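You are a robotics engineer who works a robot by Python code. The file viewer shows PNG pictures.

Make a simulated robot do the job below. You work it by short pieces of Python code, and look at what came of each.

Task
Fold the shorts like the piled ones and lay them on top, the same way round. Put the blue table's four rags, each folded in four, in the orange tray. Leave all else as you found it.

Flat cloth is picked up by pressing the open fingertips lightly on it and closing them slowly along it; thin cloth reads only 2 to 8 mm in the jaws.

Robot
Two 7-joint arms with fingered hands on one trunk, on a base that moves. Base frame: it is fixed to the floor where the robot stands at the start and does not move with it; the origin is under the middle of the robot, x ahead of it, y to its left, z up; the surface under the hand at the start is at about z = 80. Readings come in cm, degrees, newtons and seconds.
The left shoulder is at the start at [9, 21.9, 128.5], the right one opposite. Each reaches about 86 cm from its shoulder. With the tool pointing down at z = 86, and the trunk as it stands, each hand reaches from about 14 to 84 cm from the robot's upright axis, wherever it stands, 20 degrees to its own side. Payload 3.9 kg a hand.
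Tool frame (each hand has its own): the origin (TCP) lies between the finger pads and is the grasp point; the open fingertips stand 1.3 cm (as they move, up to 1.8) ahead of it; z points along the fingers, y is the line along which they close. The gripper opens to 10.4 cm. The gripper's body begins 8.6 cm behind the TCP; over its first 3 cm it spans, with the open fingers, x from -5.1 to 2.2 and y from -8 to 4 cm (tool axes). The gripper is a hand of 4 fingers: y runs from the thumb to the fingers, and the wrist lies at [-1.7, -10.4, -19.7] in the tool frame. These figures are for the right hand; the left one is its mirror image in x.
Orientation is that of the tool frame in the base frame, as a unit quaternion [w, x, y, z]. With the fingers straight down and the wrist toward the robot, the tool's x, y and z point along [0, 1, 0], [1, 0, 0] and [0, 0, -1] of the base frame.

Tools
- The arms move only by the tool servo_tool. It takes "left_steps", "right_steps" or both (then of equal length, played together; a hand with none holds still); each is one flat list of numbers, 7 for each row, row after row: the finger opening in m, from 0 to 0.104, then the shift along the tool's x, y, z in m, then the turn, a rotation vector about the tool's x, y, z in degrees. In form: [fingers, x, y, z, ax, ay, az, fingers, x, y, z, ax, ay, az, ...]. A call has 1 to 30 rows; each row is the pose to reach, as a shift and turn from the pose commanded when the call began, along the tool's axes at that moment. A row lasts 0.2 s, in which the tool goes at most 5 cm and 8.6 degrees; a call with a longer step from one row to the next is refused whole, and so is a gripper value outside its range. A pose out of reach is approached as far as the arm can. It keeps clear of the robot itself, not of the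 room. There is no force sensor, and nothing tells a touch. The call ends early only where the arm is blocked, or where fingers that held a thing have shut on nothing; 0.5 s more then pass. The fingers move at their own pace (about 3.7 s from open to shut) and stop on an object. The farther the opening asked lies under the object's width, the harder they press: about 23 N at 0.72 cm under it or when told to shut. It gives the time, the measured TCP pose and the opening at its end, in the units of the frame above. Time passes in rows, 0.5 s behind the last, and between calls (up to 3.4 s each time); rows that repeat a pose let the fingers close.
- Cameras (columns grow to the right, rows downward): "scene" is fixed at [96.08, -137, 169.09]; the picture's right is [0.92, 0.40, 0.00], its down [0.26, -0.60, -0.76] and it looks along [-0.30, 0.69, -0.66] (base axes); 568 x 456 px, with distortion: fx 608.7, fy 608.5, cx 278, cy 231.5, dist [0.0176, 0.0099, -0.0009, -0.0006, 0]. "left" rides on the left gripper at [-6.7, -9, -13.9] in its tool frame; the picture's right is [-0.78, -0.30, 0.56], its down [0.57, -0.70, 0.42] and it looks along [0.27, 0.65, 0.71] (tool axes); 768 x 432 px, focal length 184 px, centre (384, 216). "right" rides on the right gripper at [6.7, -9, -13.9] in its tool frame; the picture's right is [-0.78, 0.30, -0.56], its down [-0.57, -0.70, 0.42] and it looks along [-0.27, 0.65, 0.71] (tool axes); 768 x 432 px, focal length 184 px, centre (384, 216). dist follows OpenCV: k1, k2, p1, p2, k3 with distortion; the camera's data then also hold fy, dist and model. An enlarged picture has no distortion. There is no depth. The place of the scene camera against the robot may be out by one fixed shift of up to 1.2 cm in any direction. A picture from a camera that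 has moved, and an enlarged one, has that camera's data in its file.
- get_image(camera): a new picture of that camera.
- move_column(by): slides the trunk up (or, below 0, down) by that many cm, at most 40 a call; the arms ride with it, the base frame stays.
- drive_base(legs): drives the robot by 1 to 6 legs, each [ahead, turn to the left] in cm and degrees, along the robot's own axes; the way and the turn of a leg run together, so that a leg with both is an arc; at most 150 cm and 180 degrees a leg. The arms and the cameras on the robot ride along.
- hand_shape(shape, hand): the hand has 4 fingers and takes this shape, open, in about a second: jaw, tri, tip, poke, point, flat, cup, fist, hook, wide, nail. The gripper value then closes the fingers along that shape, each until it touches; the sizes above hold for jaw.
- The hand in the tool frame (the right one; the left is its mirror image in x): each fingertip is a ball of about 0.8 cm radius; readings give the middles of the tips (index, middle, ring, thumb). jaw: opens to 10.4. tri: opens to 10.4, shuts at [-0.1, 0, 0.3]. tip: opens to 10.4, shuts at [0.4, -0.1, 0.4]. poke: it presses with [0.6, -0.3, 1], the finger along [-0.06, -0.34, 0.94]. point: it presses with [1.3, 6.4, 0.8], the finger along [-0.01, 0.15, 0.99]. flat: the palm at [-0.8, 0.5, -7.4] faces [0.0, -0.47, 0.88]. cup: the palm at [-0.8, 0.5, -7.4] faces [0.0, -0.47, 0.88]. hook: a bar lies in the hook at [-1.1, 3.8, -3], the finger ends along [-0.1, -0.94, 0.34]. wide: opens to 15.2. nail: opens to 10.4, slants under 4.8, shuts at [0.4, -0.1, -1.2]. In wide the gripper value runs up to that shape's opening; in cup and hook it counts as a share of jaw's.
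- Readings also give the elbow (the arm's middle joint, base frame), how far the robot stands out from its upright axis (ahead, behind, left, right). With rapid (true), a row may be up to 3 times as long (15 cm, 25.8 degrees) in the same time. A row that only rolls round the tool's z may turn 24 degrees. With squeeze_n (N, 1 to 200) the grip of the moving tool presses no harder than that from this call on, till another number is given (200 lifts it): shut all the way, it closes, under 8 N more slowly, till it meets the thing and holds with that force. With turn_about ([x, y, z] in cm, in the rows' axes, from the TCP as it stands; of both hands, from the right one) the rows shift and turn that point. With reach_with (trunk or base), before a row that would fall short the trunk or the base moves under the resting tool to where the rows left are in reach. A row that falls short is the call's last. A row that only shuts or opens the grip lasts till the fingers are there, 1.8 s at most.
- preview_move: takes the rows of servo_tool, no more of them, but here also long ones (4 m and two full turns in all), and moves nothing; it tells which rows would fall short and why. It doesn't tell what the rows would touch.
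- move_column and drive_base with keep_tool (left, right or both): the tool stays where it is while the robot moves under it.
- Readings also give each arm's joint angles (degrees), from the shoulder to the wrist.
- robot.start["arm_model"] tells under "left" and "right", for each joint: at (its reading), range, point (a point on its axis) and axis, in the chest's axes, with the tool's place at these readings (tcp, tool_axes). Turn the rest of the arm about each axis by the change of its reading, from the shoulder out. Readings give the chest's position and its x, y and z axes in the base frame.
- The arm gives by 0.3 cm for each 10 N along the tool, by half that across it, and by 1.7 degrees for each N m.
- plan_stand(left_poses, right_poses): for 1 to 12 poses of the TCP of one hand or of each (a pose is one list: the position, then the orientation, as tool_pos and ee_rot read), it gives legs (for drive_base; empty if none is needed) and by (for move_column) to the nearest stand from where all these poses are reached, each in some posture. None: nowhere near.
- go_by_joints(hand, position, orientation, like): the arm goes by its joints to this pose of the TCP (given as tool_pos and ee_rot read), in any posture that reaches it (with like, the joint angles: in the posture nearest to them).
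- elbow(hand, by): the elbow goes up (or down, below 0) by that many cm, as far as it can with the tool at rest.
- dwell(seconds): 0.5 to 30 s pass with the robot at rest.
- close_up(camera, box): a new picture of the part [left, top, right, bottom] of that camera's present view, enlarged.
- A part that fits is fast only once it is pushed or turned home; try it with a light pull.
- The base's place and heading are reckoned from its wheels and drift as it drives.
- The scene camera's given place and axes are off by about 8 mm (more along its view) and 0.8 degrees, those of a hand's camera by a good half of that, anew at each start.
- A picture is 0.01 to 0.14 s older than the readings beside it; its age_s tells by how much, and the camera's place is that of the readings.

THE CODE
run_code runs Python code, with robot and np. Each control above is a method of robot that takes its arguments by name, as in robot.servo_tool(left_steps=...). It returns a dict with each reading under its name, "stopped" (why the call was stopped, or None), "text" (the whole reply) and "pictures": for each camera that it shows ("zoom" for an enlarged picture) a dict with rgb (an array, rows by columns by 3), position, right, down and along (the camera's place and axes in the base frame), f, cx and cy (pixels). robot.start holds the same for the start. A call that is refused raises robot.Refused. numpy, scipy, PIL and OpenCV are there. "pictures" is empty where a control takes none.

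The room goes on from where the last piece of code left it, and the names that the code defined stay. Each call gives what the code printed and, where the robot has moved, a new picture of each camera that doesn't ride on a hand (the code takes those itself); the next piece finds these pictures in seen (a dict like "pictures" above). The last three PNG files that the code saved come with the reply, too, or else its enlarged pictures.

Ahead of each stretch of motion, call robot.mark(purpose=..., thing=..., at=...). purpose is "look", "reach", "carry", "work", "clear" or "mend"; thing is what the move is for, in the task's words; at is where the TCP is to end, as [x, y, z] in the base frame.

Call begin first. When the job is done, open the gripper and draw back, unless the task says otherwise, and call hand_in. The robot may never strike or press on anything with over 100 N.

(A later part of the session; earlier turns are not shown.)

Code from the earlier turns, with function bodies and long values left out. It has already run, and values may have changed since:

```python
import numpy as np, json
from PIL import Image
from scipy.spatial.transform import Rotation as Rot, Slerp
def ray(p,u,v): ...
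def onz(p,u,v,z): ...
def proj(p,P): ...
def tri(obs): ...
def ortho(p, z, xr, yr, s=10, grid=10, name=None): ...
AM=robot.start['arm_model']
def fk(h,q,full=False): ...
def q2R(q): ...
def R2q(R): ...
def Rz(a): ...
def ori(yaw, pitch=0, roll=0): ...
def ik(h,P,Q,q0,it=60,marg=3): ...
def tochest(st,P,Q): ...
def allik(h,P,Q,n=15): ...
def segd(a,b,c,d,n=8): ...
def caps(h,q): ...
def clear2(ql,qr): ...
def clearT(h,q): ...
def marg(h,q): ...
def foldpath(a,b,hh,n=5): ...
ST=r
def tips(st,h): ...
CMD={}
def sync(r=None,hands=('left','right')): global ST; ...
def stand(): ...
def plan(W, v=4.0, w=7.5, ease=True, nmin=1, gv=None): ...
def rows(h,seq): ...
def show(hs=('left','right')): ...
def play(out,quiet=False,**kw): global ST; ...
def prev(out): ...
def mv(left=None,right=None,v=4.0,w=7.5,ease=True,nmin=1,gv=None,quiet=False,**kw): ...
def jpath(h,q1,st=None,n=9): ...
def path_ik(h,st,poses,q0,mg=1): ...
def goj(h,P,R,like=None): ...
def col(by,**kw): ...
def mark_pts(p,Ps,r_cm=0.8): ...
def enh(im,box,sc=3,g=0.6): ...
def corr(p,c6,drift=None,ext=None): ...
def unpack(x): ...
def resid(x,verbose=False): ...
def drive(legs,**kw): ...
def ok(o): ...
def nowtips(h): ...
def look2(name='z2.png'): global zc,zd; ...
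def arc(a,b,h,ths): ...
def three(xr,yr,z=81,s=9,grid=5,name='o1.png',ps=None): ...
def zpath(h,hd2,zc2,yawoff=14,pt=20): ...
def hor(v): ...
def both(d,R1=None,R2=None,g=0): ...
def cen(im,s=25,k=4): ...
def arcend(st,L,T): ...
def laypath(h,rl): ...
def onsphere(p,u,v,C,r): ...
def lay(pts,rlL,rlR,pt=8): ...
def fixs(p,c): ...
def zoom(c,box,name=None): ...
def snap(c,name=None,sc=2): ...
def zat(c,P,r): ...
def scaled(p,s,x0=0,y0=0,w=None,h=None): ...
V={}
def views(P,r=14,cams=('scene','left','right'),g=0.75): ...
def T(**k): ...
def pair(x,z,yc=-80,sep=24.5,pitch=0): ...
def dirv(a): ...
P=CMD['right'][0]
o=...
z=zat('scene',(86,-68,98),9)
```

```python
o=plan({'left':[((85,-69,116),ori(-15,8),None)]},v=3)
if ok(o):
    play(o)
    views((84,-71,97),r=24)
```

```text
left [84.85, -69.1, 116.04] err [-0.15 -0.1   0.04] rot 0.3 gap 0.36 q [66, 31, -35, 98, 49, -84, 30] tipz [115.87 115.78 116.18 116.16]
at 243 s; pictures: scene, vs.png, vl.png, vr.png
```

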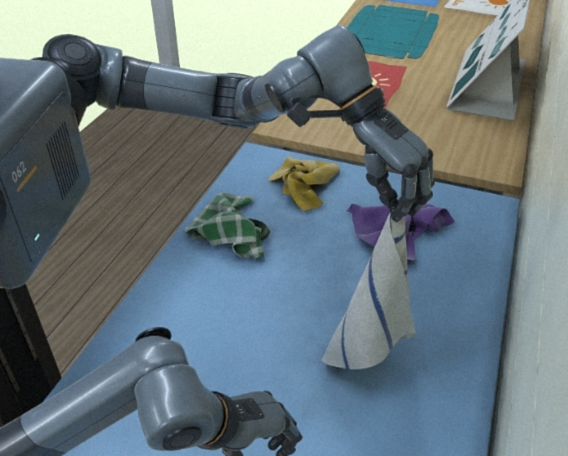

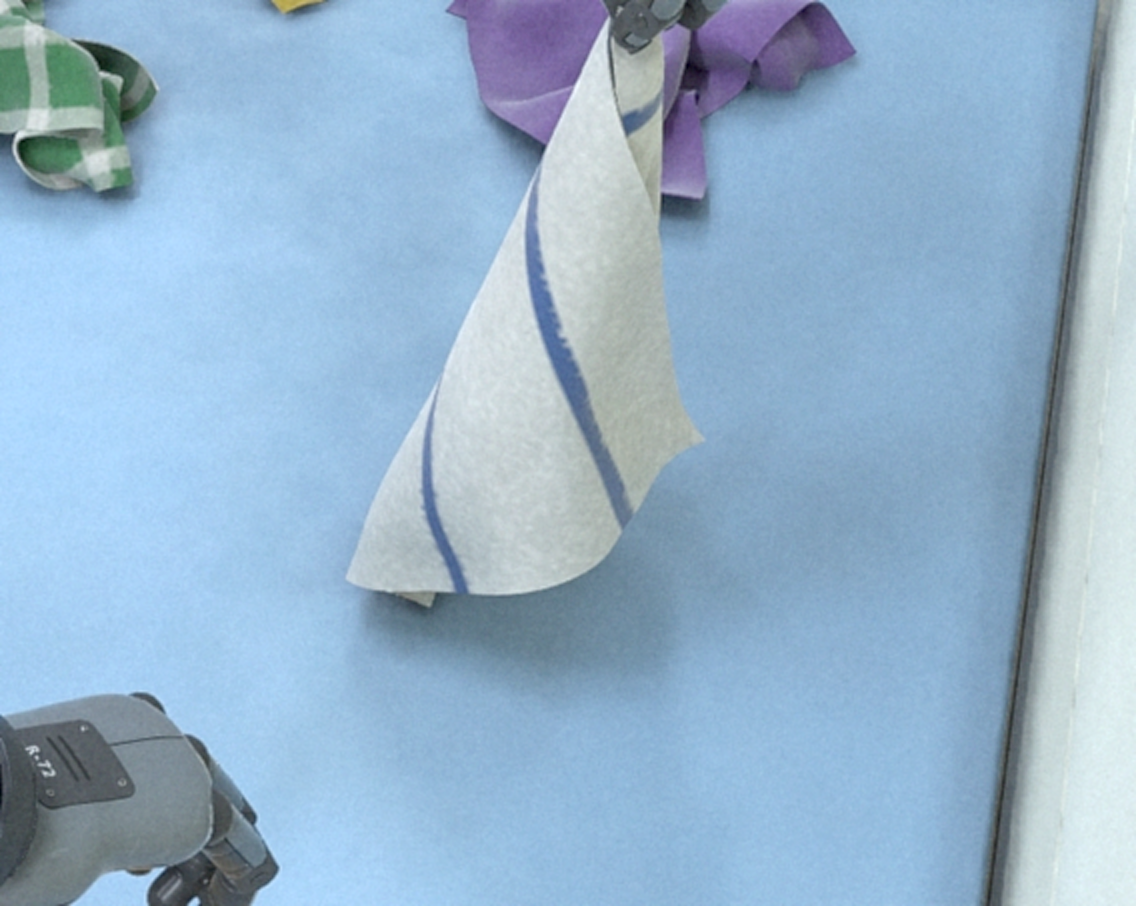

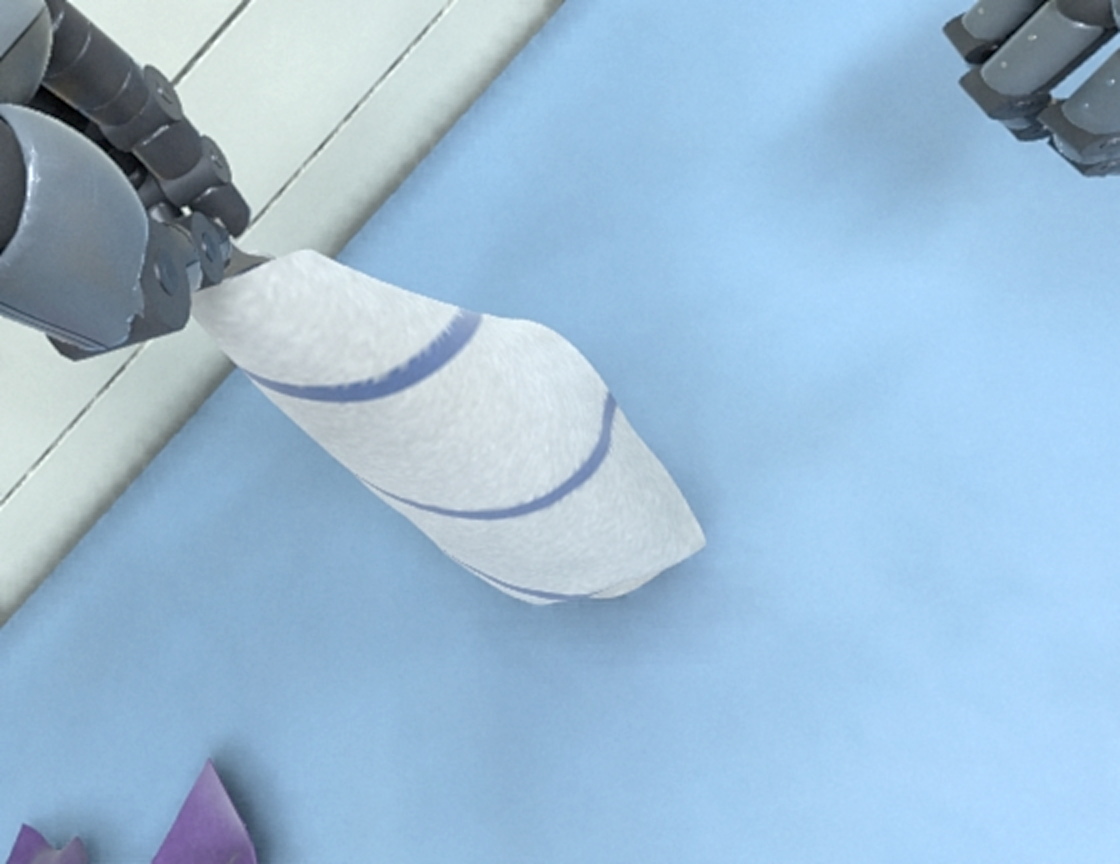

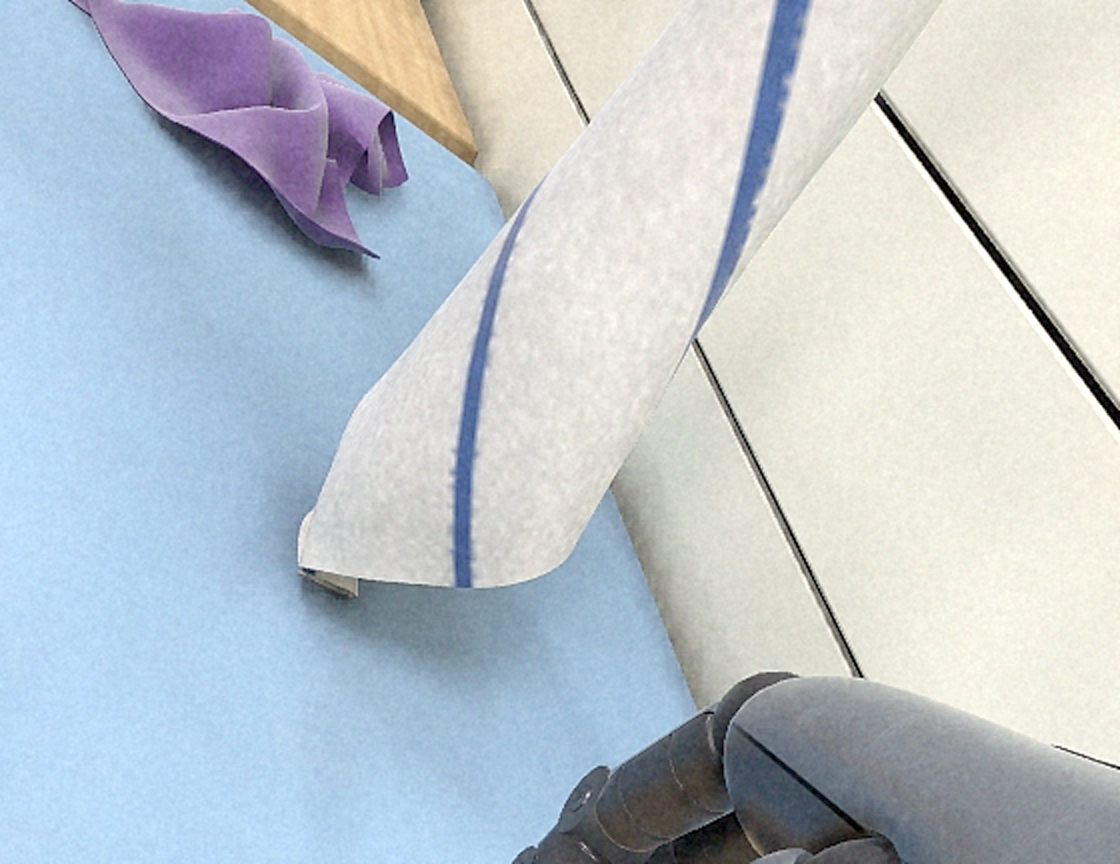

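```python
C=np.array(ST['left_tool_pos'])
for r in (29,30.5,32): print(r,onsphere(V['s'],703,438,C,r))
print(T(s=(347,580),l=(704,543),r=(299,567)))
print(T(s=(625,527),l=(480,316),r=(697,338)))
print(T(s=(461,592),l=(612,395),r=(463,586)))
views((88,-72,88),r=7,cams=('scene',))
```

```text
29 [ 90.24620546 -63.1791599   88.16842632]
30.5 [ 90.13997812 -61.98055805  86.85816185]
32 [ 90.03572003 -60.80417607  85.57218726]
[ 77.2 -73.1  82.4] [0.45 0.28 0.34]
[ 77.17440273 -73.06535706  82.3693461 ]
[ 87.7 -73.7  96.1] [2.36 0.75 2.02]
[ 87.72636437 -73.71826511  96.11429863]
[ 83.1 -75.3  86.5] [0.68 0.41 0.59]
[ 83.06859883 -75.25321753  86.53701556]
at 246 s; pictures: vs.png
```

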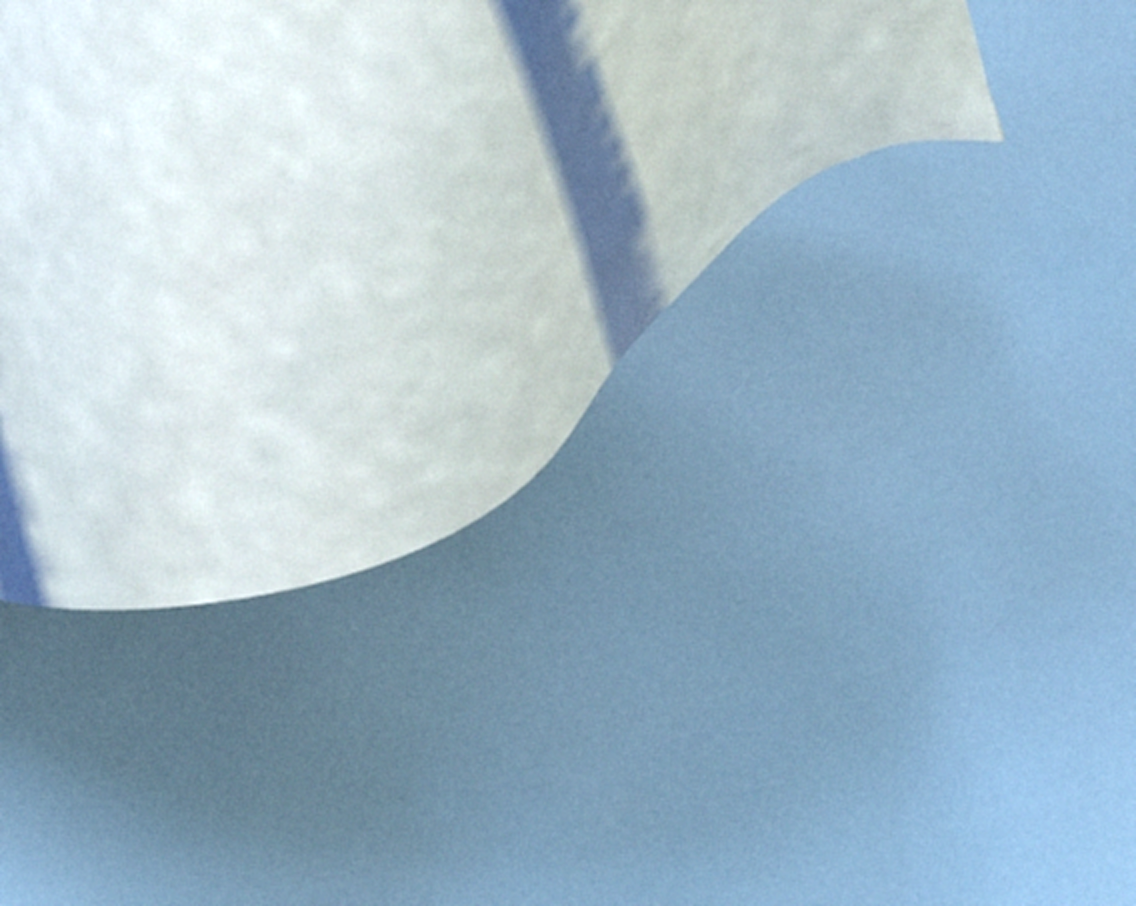

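```python
print(np.array(AM['left']['range']).round(),np.array(AM['right']['range']).round())
st=stand(); print(st)
ql=np.array(ST['left_joint angles']); qr=np.array(ST['right_joint angles'])
def Ry(a): return Rot.from_euler('y',a,degrees=True).as_matrix()
def Rx(a): return Rot.from_euler('x',a,degrees=True).as_matrix()
for P in [(74,-72,125),(78,-72,125),(70,-70,125)]:
  for yaw in (-90,-110,-130):
    for t in (0,20,35):
        R=Ry(-t)@ori(yaw,10)
        q,e=ik('left',*tochest(st,P,R),ql,it=100,marg=1); print(P,yaw,t,q.round(),round(e,1))
```

```text
[[ -66.  170.]
 [ -23.  147.]
 [-147.  147.]
 [   2.  144.]
 [-164.  164.]
 [-115.  115.]
 [-172.  172.]] [[ -66.  170.]
 [ -23.  147.]
 [-147.  147.]
 [   2.  144.]
 [-164.  164.]
 [-115.  115.]
 [-172.  172.]]
(22.19, -85.86, np.float64(15.747073321169912), 120.59)
(74, -72, 125) -90 0 [ 78.  34. -23.  84. 110. -99. -34.] 0.0
(74, -72, 125) -90 20 [ 70.  39. -21. 101. 102. -88. -40.] 0.0
(74, -72, 125) -90 35 [ 64.  44. -20. 113.  95. -78. -46.] 0.0
(74, -72, 125) -110 0 [  86.   29.  -27.   67.  118. -111.  -52.] 0.0
(74, -72, 125) -110 20 [  79.   36.  -25.   88.  111. -100.  -58.] 0.0
(74, -72, 125) -110 35 [ 73.  41. -23. 102. 104. -91. -63.] 0.0
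(74, -72, 125) -130 0 [ 115.   29.  -84.   41.  163. -114.  -90.] 0.1
(74, -72, 125) -130 20 [  88.   32.  -30.   75.  116. -112.  -75.] 0.0
(74, -72, 125) -130 35 [  82.   38.  -29.   91.  110. -103.  -78.] 0.0
(78, -72, 125) -90 0 [  84.   30.  -26.   70.  107. -100.  -40.] 0.0
(78, -72, 125) -90 20 [ 75.  36. -24.  91. 100. -88. -46.] 0.0
(78, -72, 125) -90 35 [ 68.  41. -23. 104.  94. -78. -51.] 0.0
(78, -72, 125) -110 0 [  95.   23.  -29.   47.  114. -113.  -63.] 0.0
(78, -72, 125) -110 20 [  84.   32.  -27.   75.  108. -101.  -65.] 0.0
(78, -72, 125) -110 35 [ 77.  37. -26.  92. 103. -91. -68.] 0.0
(78, -72, 125) -130 0 [ 112.   26.  -71.   33.  148. -114.  -91.] 2.8
(78, -72, 125) -130 20 [  94.   27.  -34.   59.  113. -113.  -84.] 0.0
(78, -72, 125) -130 35 [  86.   34.  -32.   80.  107. -103.  -85.] 0.0
(70, -70, 125) -90 0 [ 73.  40. -20.  94. 114. -99. -29.] 0.0
(70, -70, 125) -90 20 [ 65.  44. -16. 110. 105. -89. -37.] 0.0
(70, -70, 125) -90 35 [ 59.  48. -14. 121.  99. -80. -44.] 0.0
(70, -70, 125) -110 0 [  80.   36.  -24.   80.  123. -110.  -46.] 0.0
(70, -70, 125) -110 20 [  74.   41.  -21.   98.  115. -100.  -54.] 0.0
(70, -70, 125) -110 35 [ 68.  46. -18. 110. 108. -92. -60.] 0.0
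(70, -70, 125) -130 0 [  97.   39.  -50.   65.  144. -114.  -72.] 0.0
(70, -70, 125) -130 20 [  83.   39.  -28.   87.  121. -111.  -70.] 0.0
(70, -70, 125) -130 35 [  77.   43.  -25.  101.  114. -103.  -74.] 0.0
at 246 s; pictures: none, as the robot has not moved
```

```python
robot.mark(purpose='mend',thing='white rag: take the neighbouring corner',at=[80,-90,98])
o=plan({'left':[((80,-69.5,123),Ry(-6)@ori(-45,10),None),((74,-70,125.5),Ry(-8)@ori(-100,8),None)],
        'right':[((78,-95,95),ori(68,0),3.5),((80,-90,98),ori(85,0),3.5)]},v=3,w=7)
if ok(o):
    play(o); robot.dwell(seconds=1.0)
    views((76,-72,98),r=26)
```

```text
left [73.91, -70.07, 125.54] err [-0.09 -0.07  0.04] rot 0.2 gap 0.28 q [79, 35, -22, 83, 110, -104, -46] tipz [125.25 125.54 126.04 125.65]
right [79.89, -90.0, 98.05] err [-0.11  0.    0.05] rot 0.3 gap 3.44 q [26, 39, -7, 112, 73, -93, -30] tipz [97.65 97.66 98.06 97.76]
at 251 s; pictures: scene, vs.png, vl.png, vr.png
```

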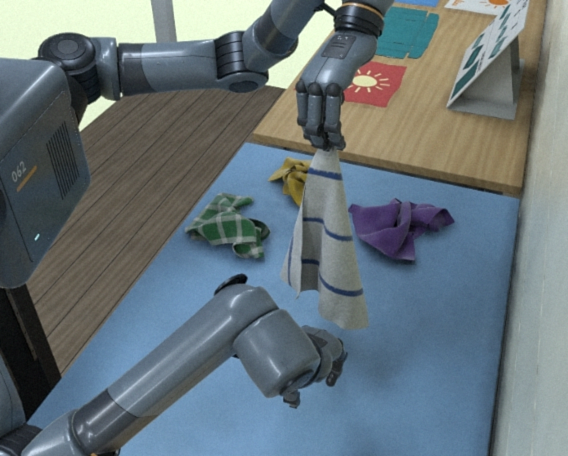

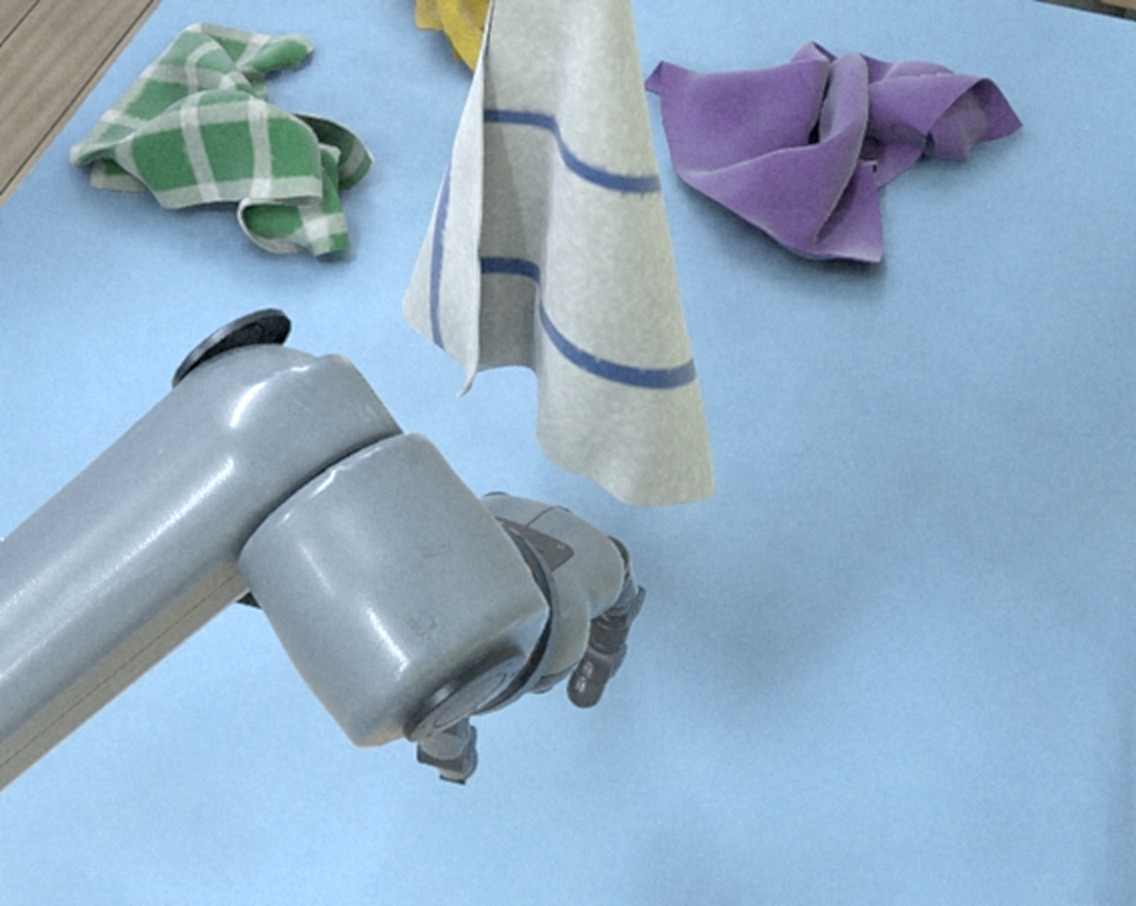

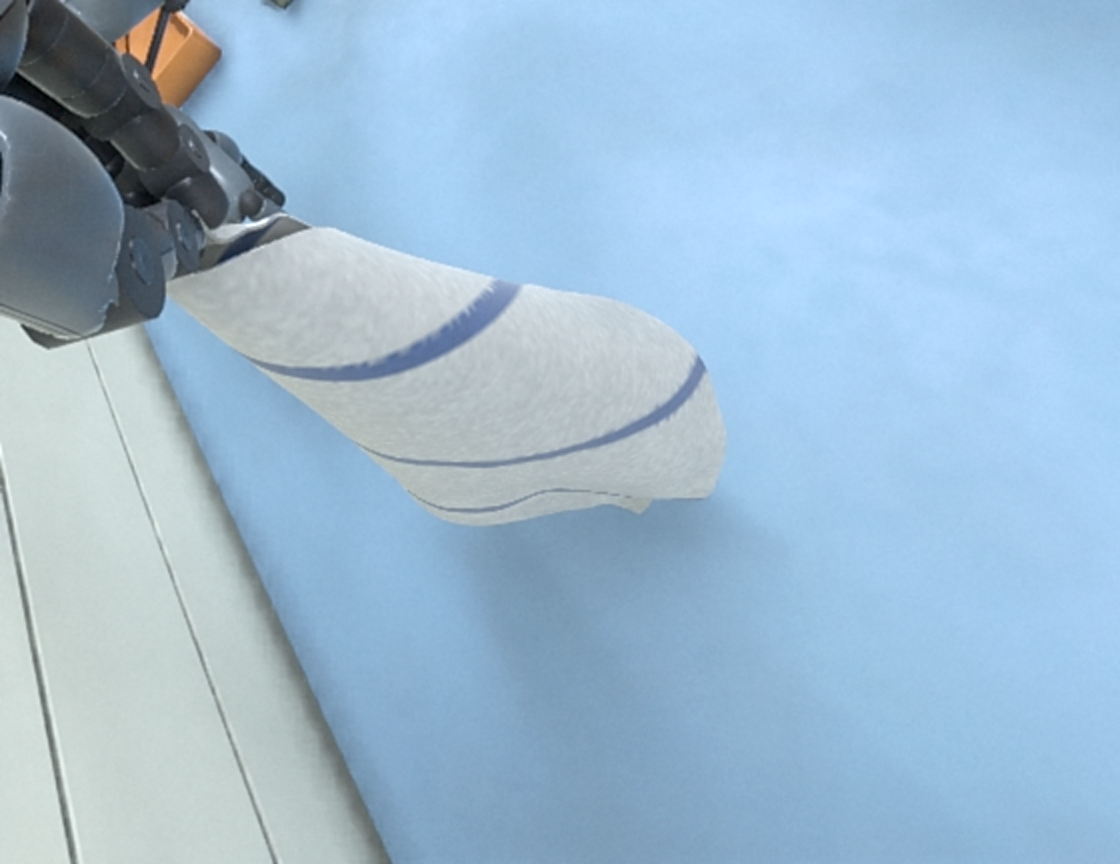

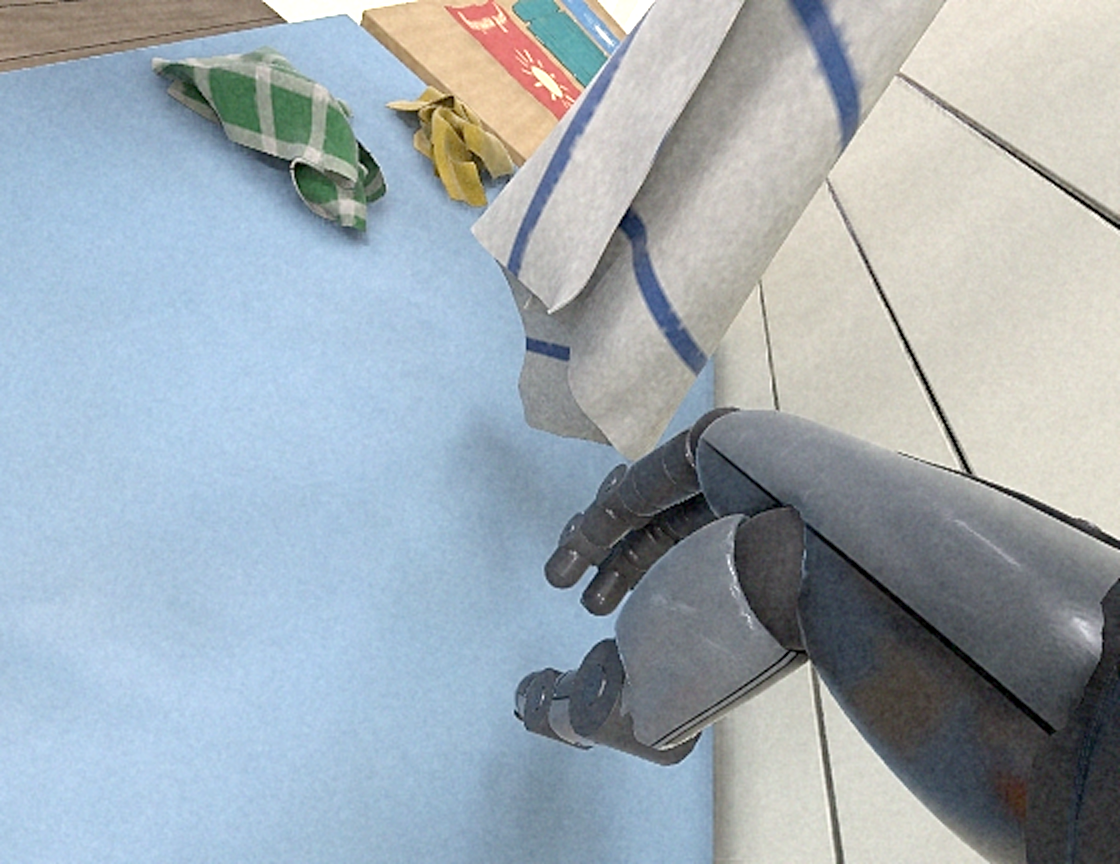

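```python
K4=T(s=(460,397),r=(549,314))
a=T(s=(693,372),r=(703,365))
b=T(s=(660,186),r=(850,132))
print(np.linalg.norm(K4-ST['left_tool_pos']),np.linalg.norm(a-ST['left_tool_pos']))
views(a+[0,0,-1],r=10,cams=('scene','right'))
```

```text
[ 73.4 -77.  100.5] [0.31 0.31]
[ 82.3 -72.1 101.2] [0.07 0.07]
[ 79.6 -71.7 111.2] [0.27 0.27]
26.028599818983228 25.773134729944925
at 252 s; pictures: vs.png, vr.png
```

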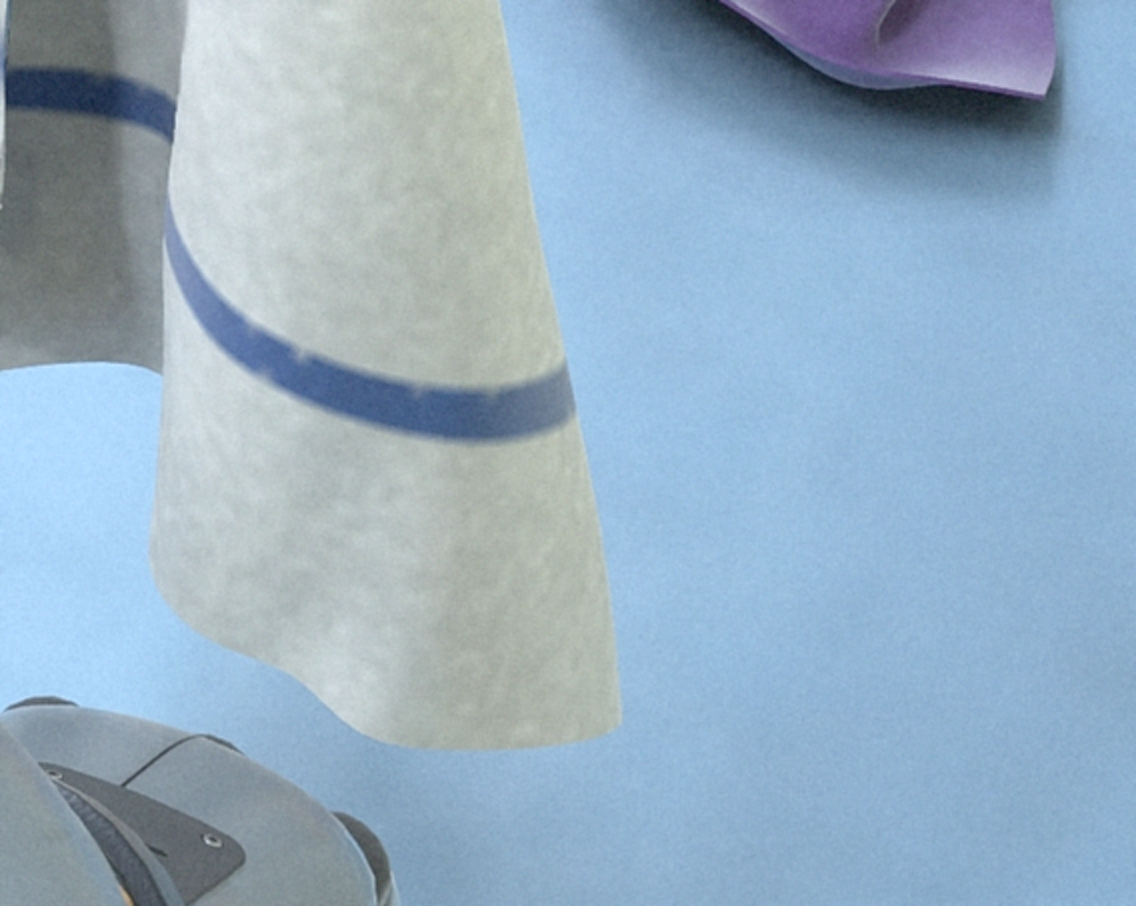

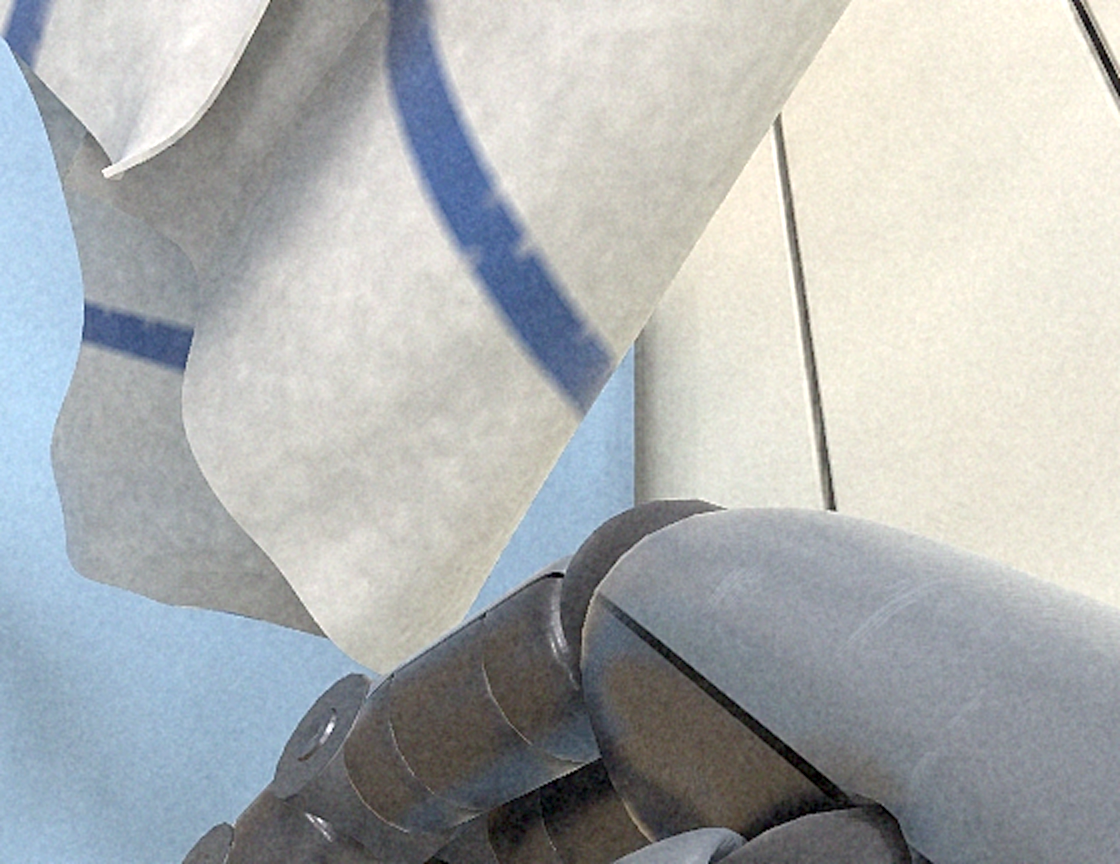

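```python
views(K4+[0,2,2],r=10)
```

```text
at 252 s; pictures: vs.png, vl.png, vr.png
```

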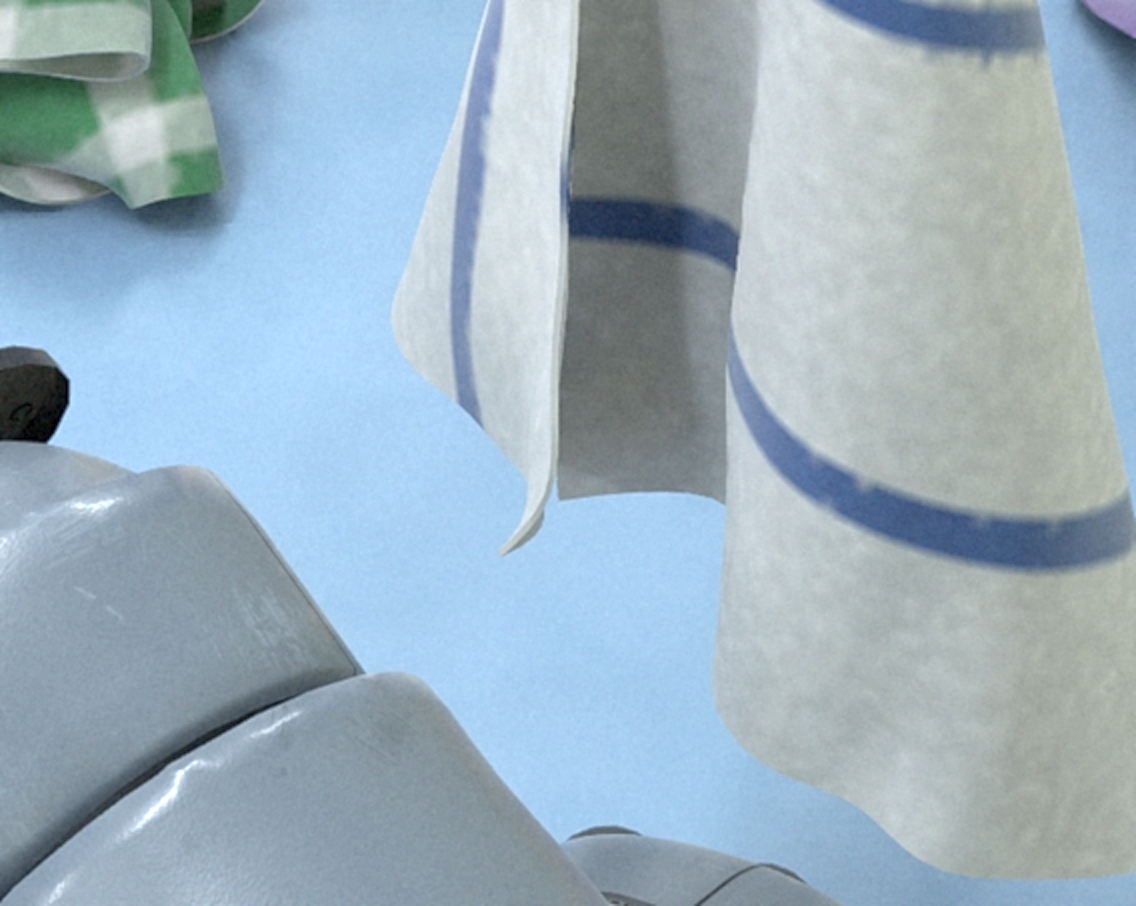

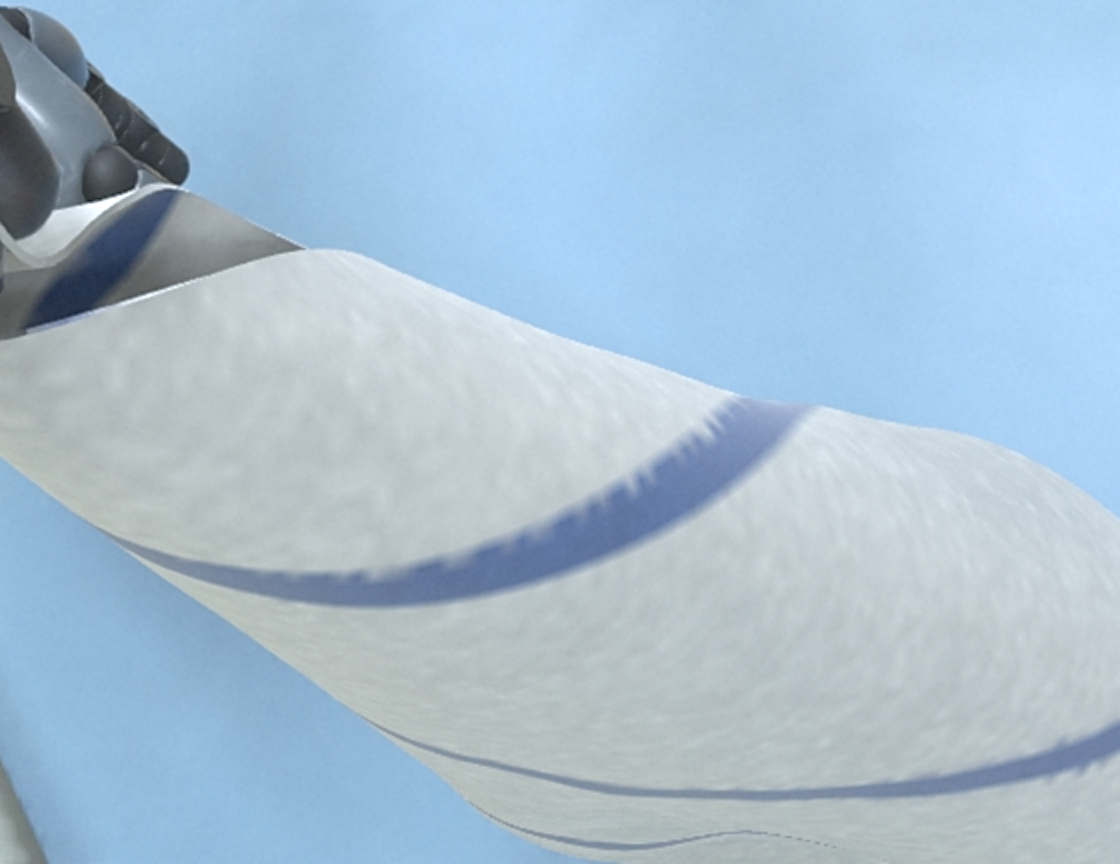

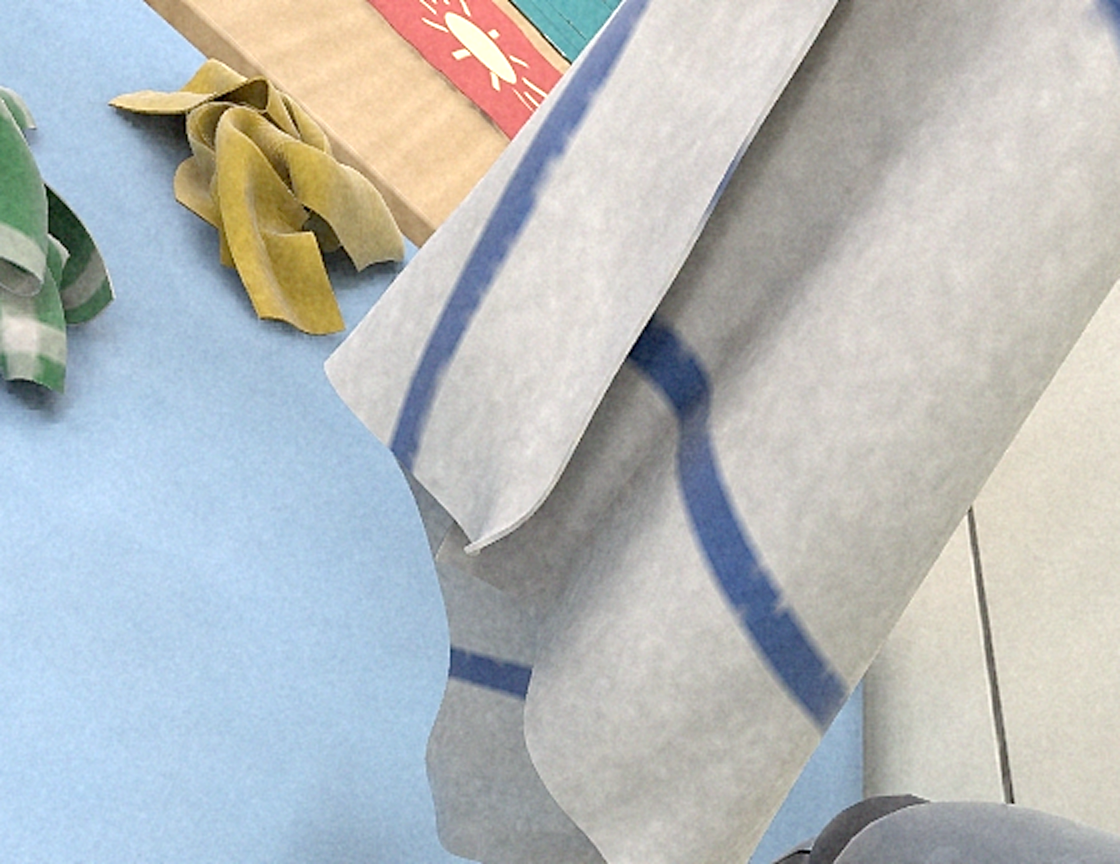

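```python
K4=T(s=(501,554),r=(468,550)); T(s=(470,412),r=(402,462)); T(s=(566,180),r=(722,188)); T(s=(553,485),r=(548,493)); T(s=(392,322),r=(326,365))
```

```text
[ 73.  -76.4 100.3] [0.21 0.21]
[ 70.7 -72.   98.7] [0.3 0.3]
[ 73.1 -74.1 107. ] [0.27 0.27]
[ 73.7 -76.  102. ] [0.14 0.14]
[ 68.1 -69.8  98.1] [0.14 0.14]
at 252 s; pictures: none, as the robot has not moved
```

```python
Pk=np.array([72.7,-74.4,101.7]); Rk=ori(28,0,20)
o=plan({'right':[((78,-85,101),ori(48,0,12),3.2),(Pk-5*dirv(118),Rk,3.2),(Pk,Rk,3.2)]},v=[3,3,1.5])
if ok(o):
    robot.mark(purpose='reach',thing='white rag: second corner',at=list(Pk))
    play(o)
    views(Pk,r=7,cams=('scene','right'))
```

```text
right [72.65, -74.41, 101.74] err [-0.05 -0.01  0.04] rot 0.3 gap 3.32 q [26, 23, -27, 128, 30, -92, 48] tipz [101.73 100.97 100.65 101.47]
at 256 s; pictures: scene, vs.png, vr.png
```

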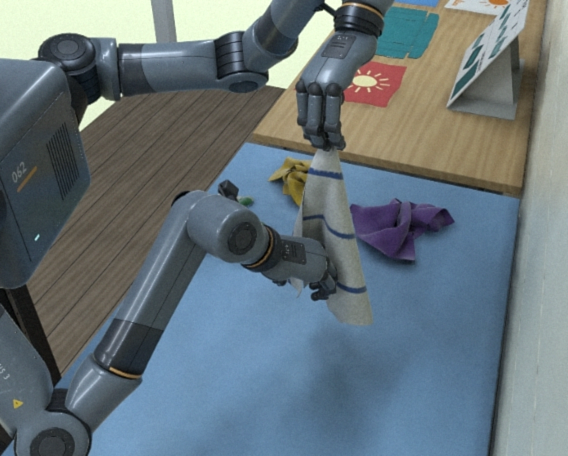

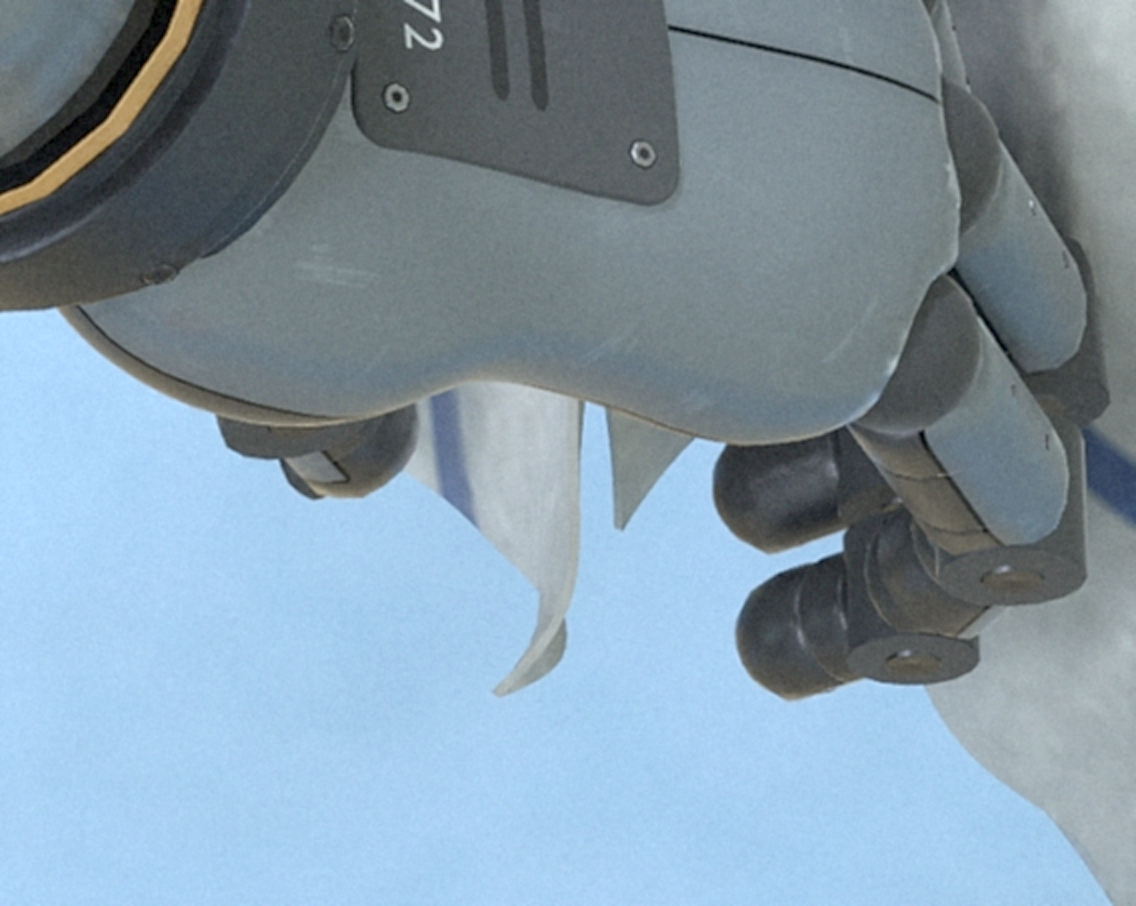

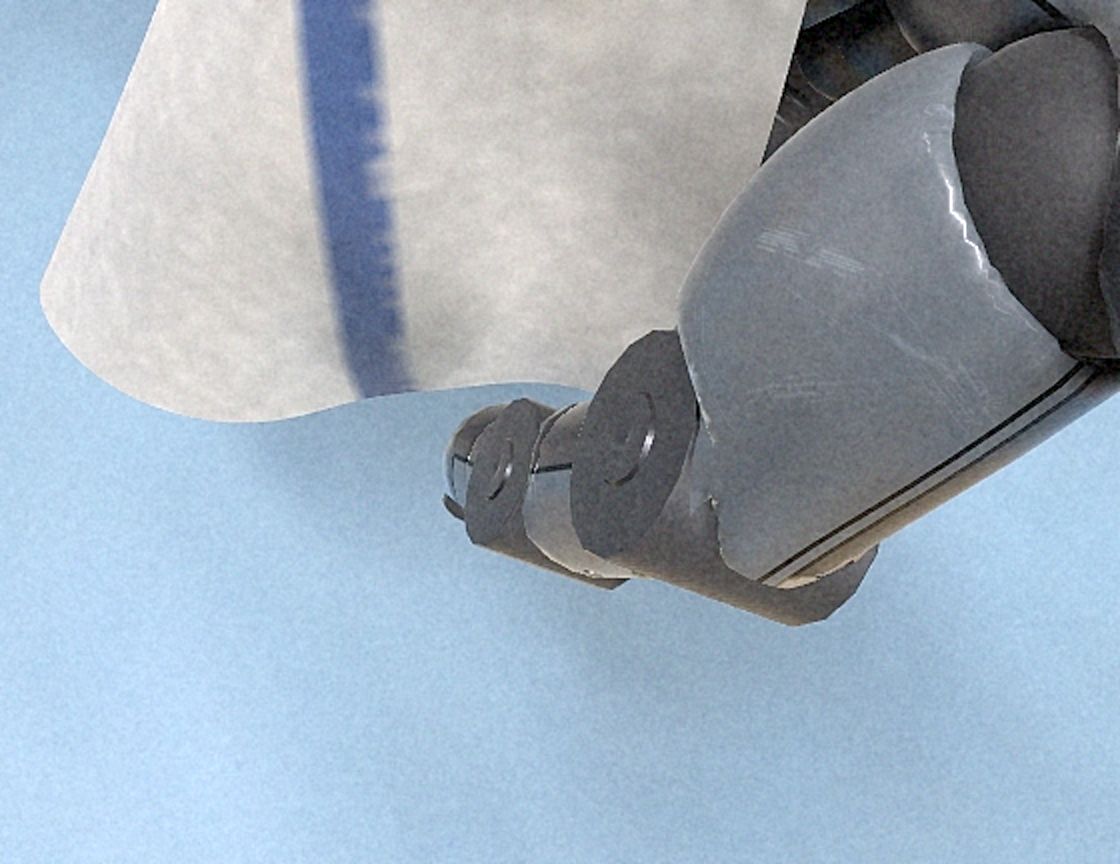

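```python
P=np.array(ST['right_tool_pos']); print(proj(V['s'],P).round(),proj(V['r'],P).round())
T(s=(461,514),r=(385,394))
mv(right=[(None,None,0),(None,None,0)],gv=0.6,ease=False)
views(Pk,r=7,cams=('scene','right'))
```

```text
[570. 435.] [560. 330.]
[ 70.9 -73.   98.6] [0.2 0.2]
right [72.64, -74.42, 101.73] err [-0.06 -0.02  0.03] rot 0.3 gap 0.56 q [26, 23, -27, 128, 30, -92, 48] tipz [101.68 101.11 100.68 101.75]
at 261 s; pictures: scene, vs.png, vr.png
```

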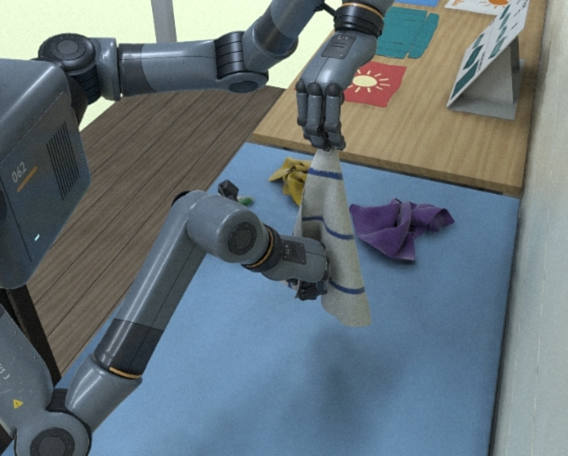

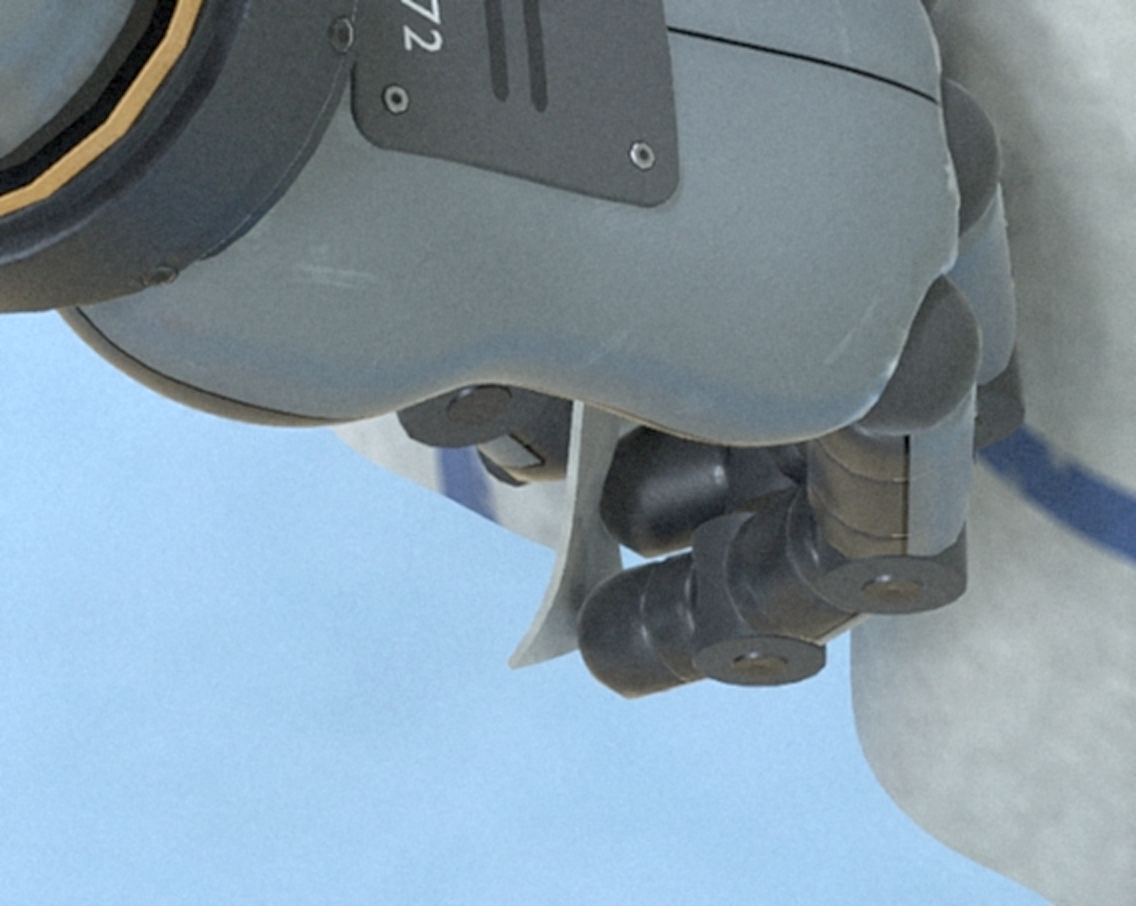

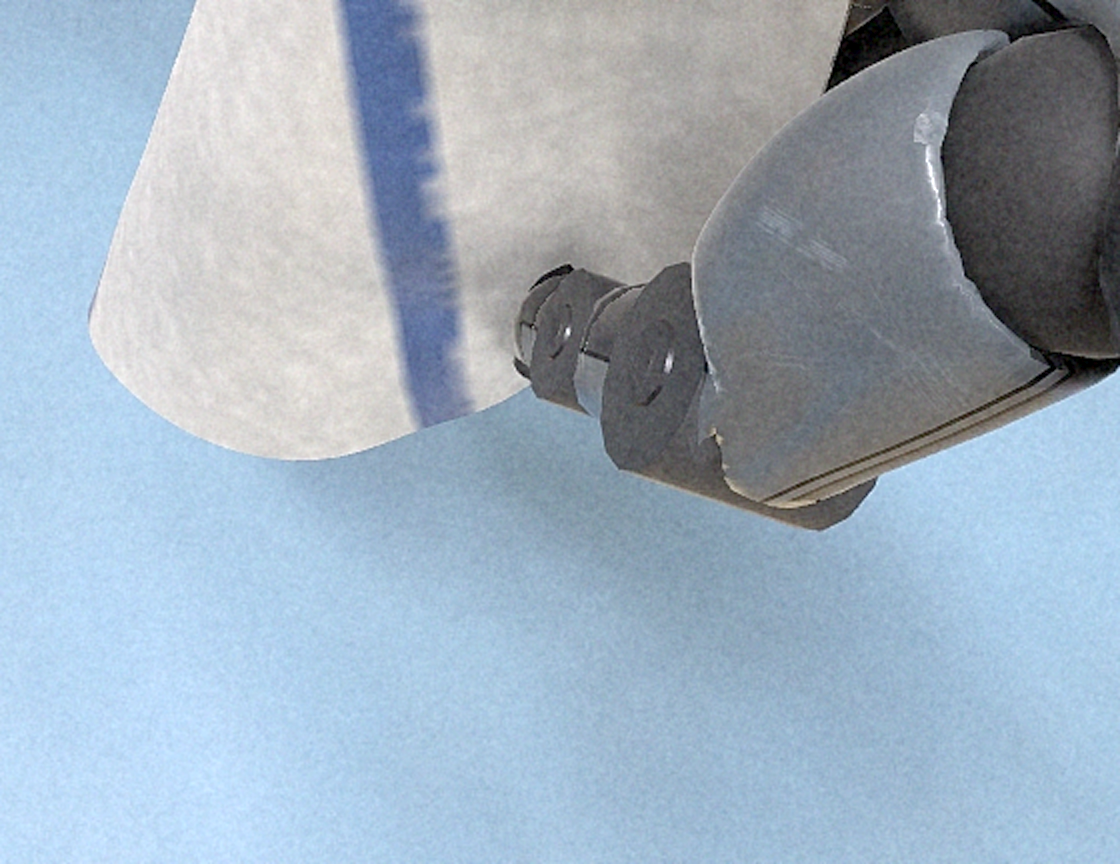

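```python
robot.mark(purpose='work',thing='white rag: spread by two corners',at=[85,-92,117])
o=plan({'left':[((77,-68,126),ori(-60,12),None),((81,-67.5,123),ori(-22,12),None),((85,-67.5,117),ori(15,6),None)],
        'right':[((76,-82,106),ori(18,3,25),None),((80.5,-89,111.5),ori(8,5,28),None),((85,-92,117),ori(0,6,28),None)]},v=3)
if ok(o):
    play(o); robot.dwell(seconds=0.6)
    views((85,-80,101),r=24)
```

```text
left [84.91, -67.67, 117.12] err [-0.09 -0.17  0.12] rot 0.1 gap 0.2 q [79, 36, -51, 97, 47, -93, 65] tipz [116.79 116.78 117.19 117.34]
right [84.94, -91.9, 117.02] err [-0.06  0.1   0.02] rot 0.3 gap 0.52 q [34, 32, 3, 124, 37, -102, 53] tipz [117.16 116.39 115.72 116.92]
at 267 s; pictures: scene, vs.png, vl.png, vr.png
```

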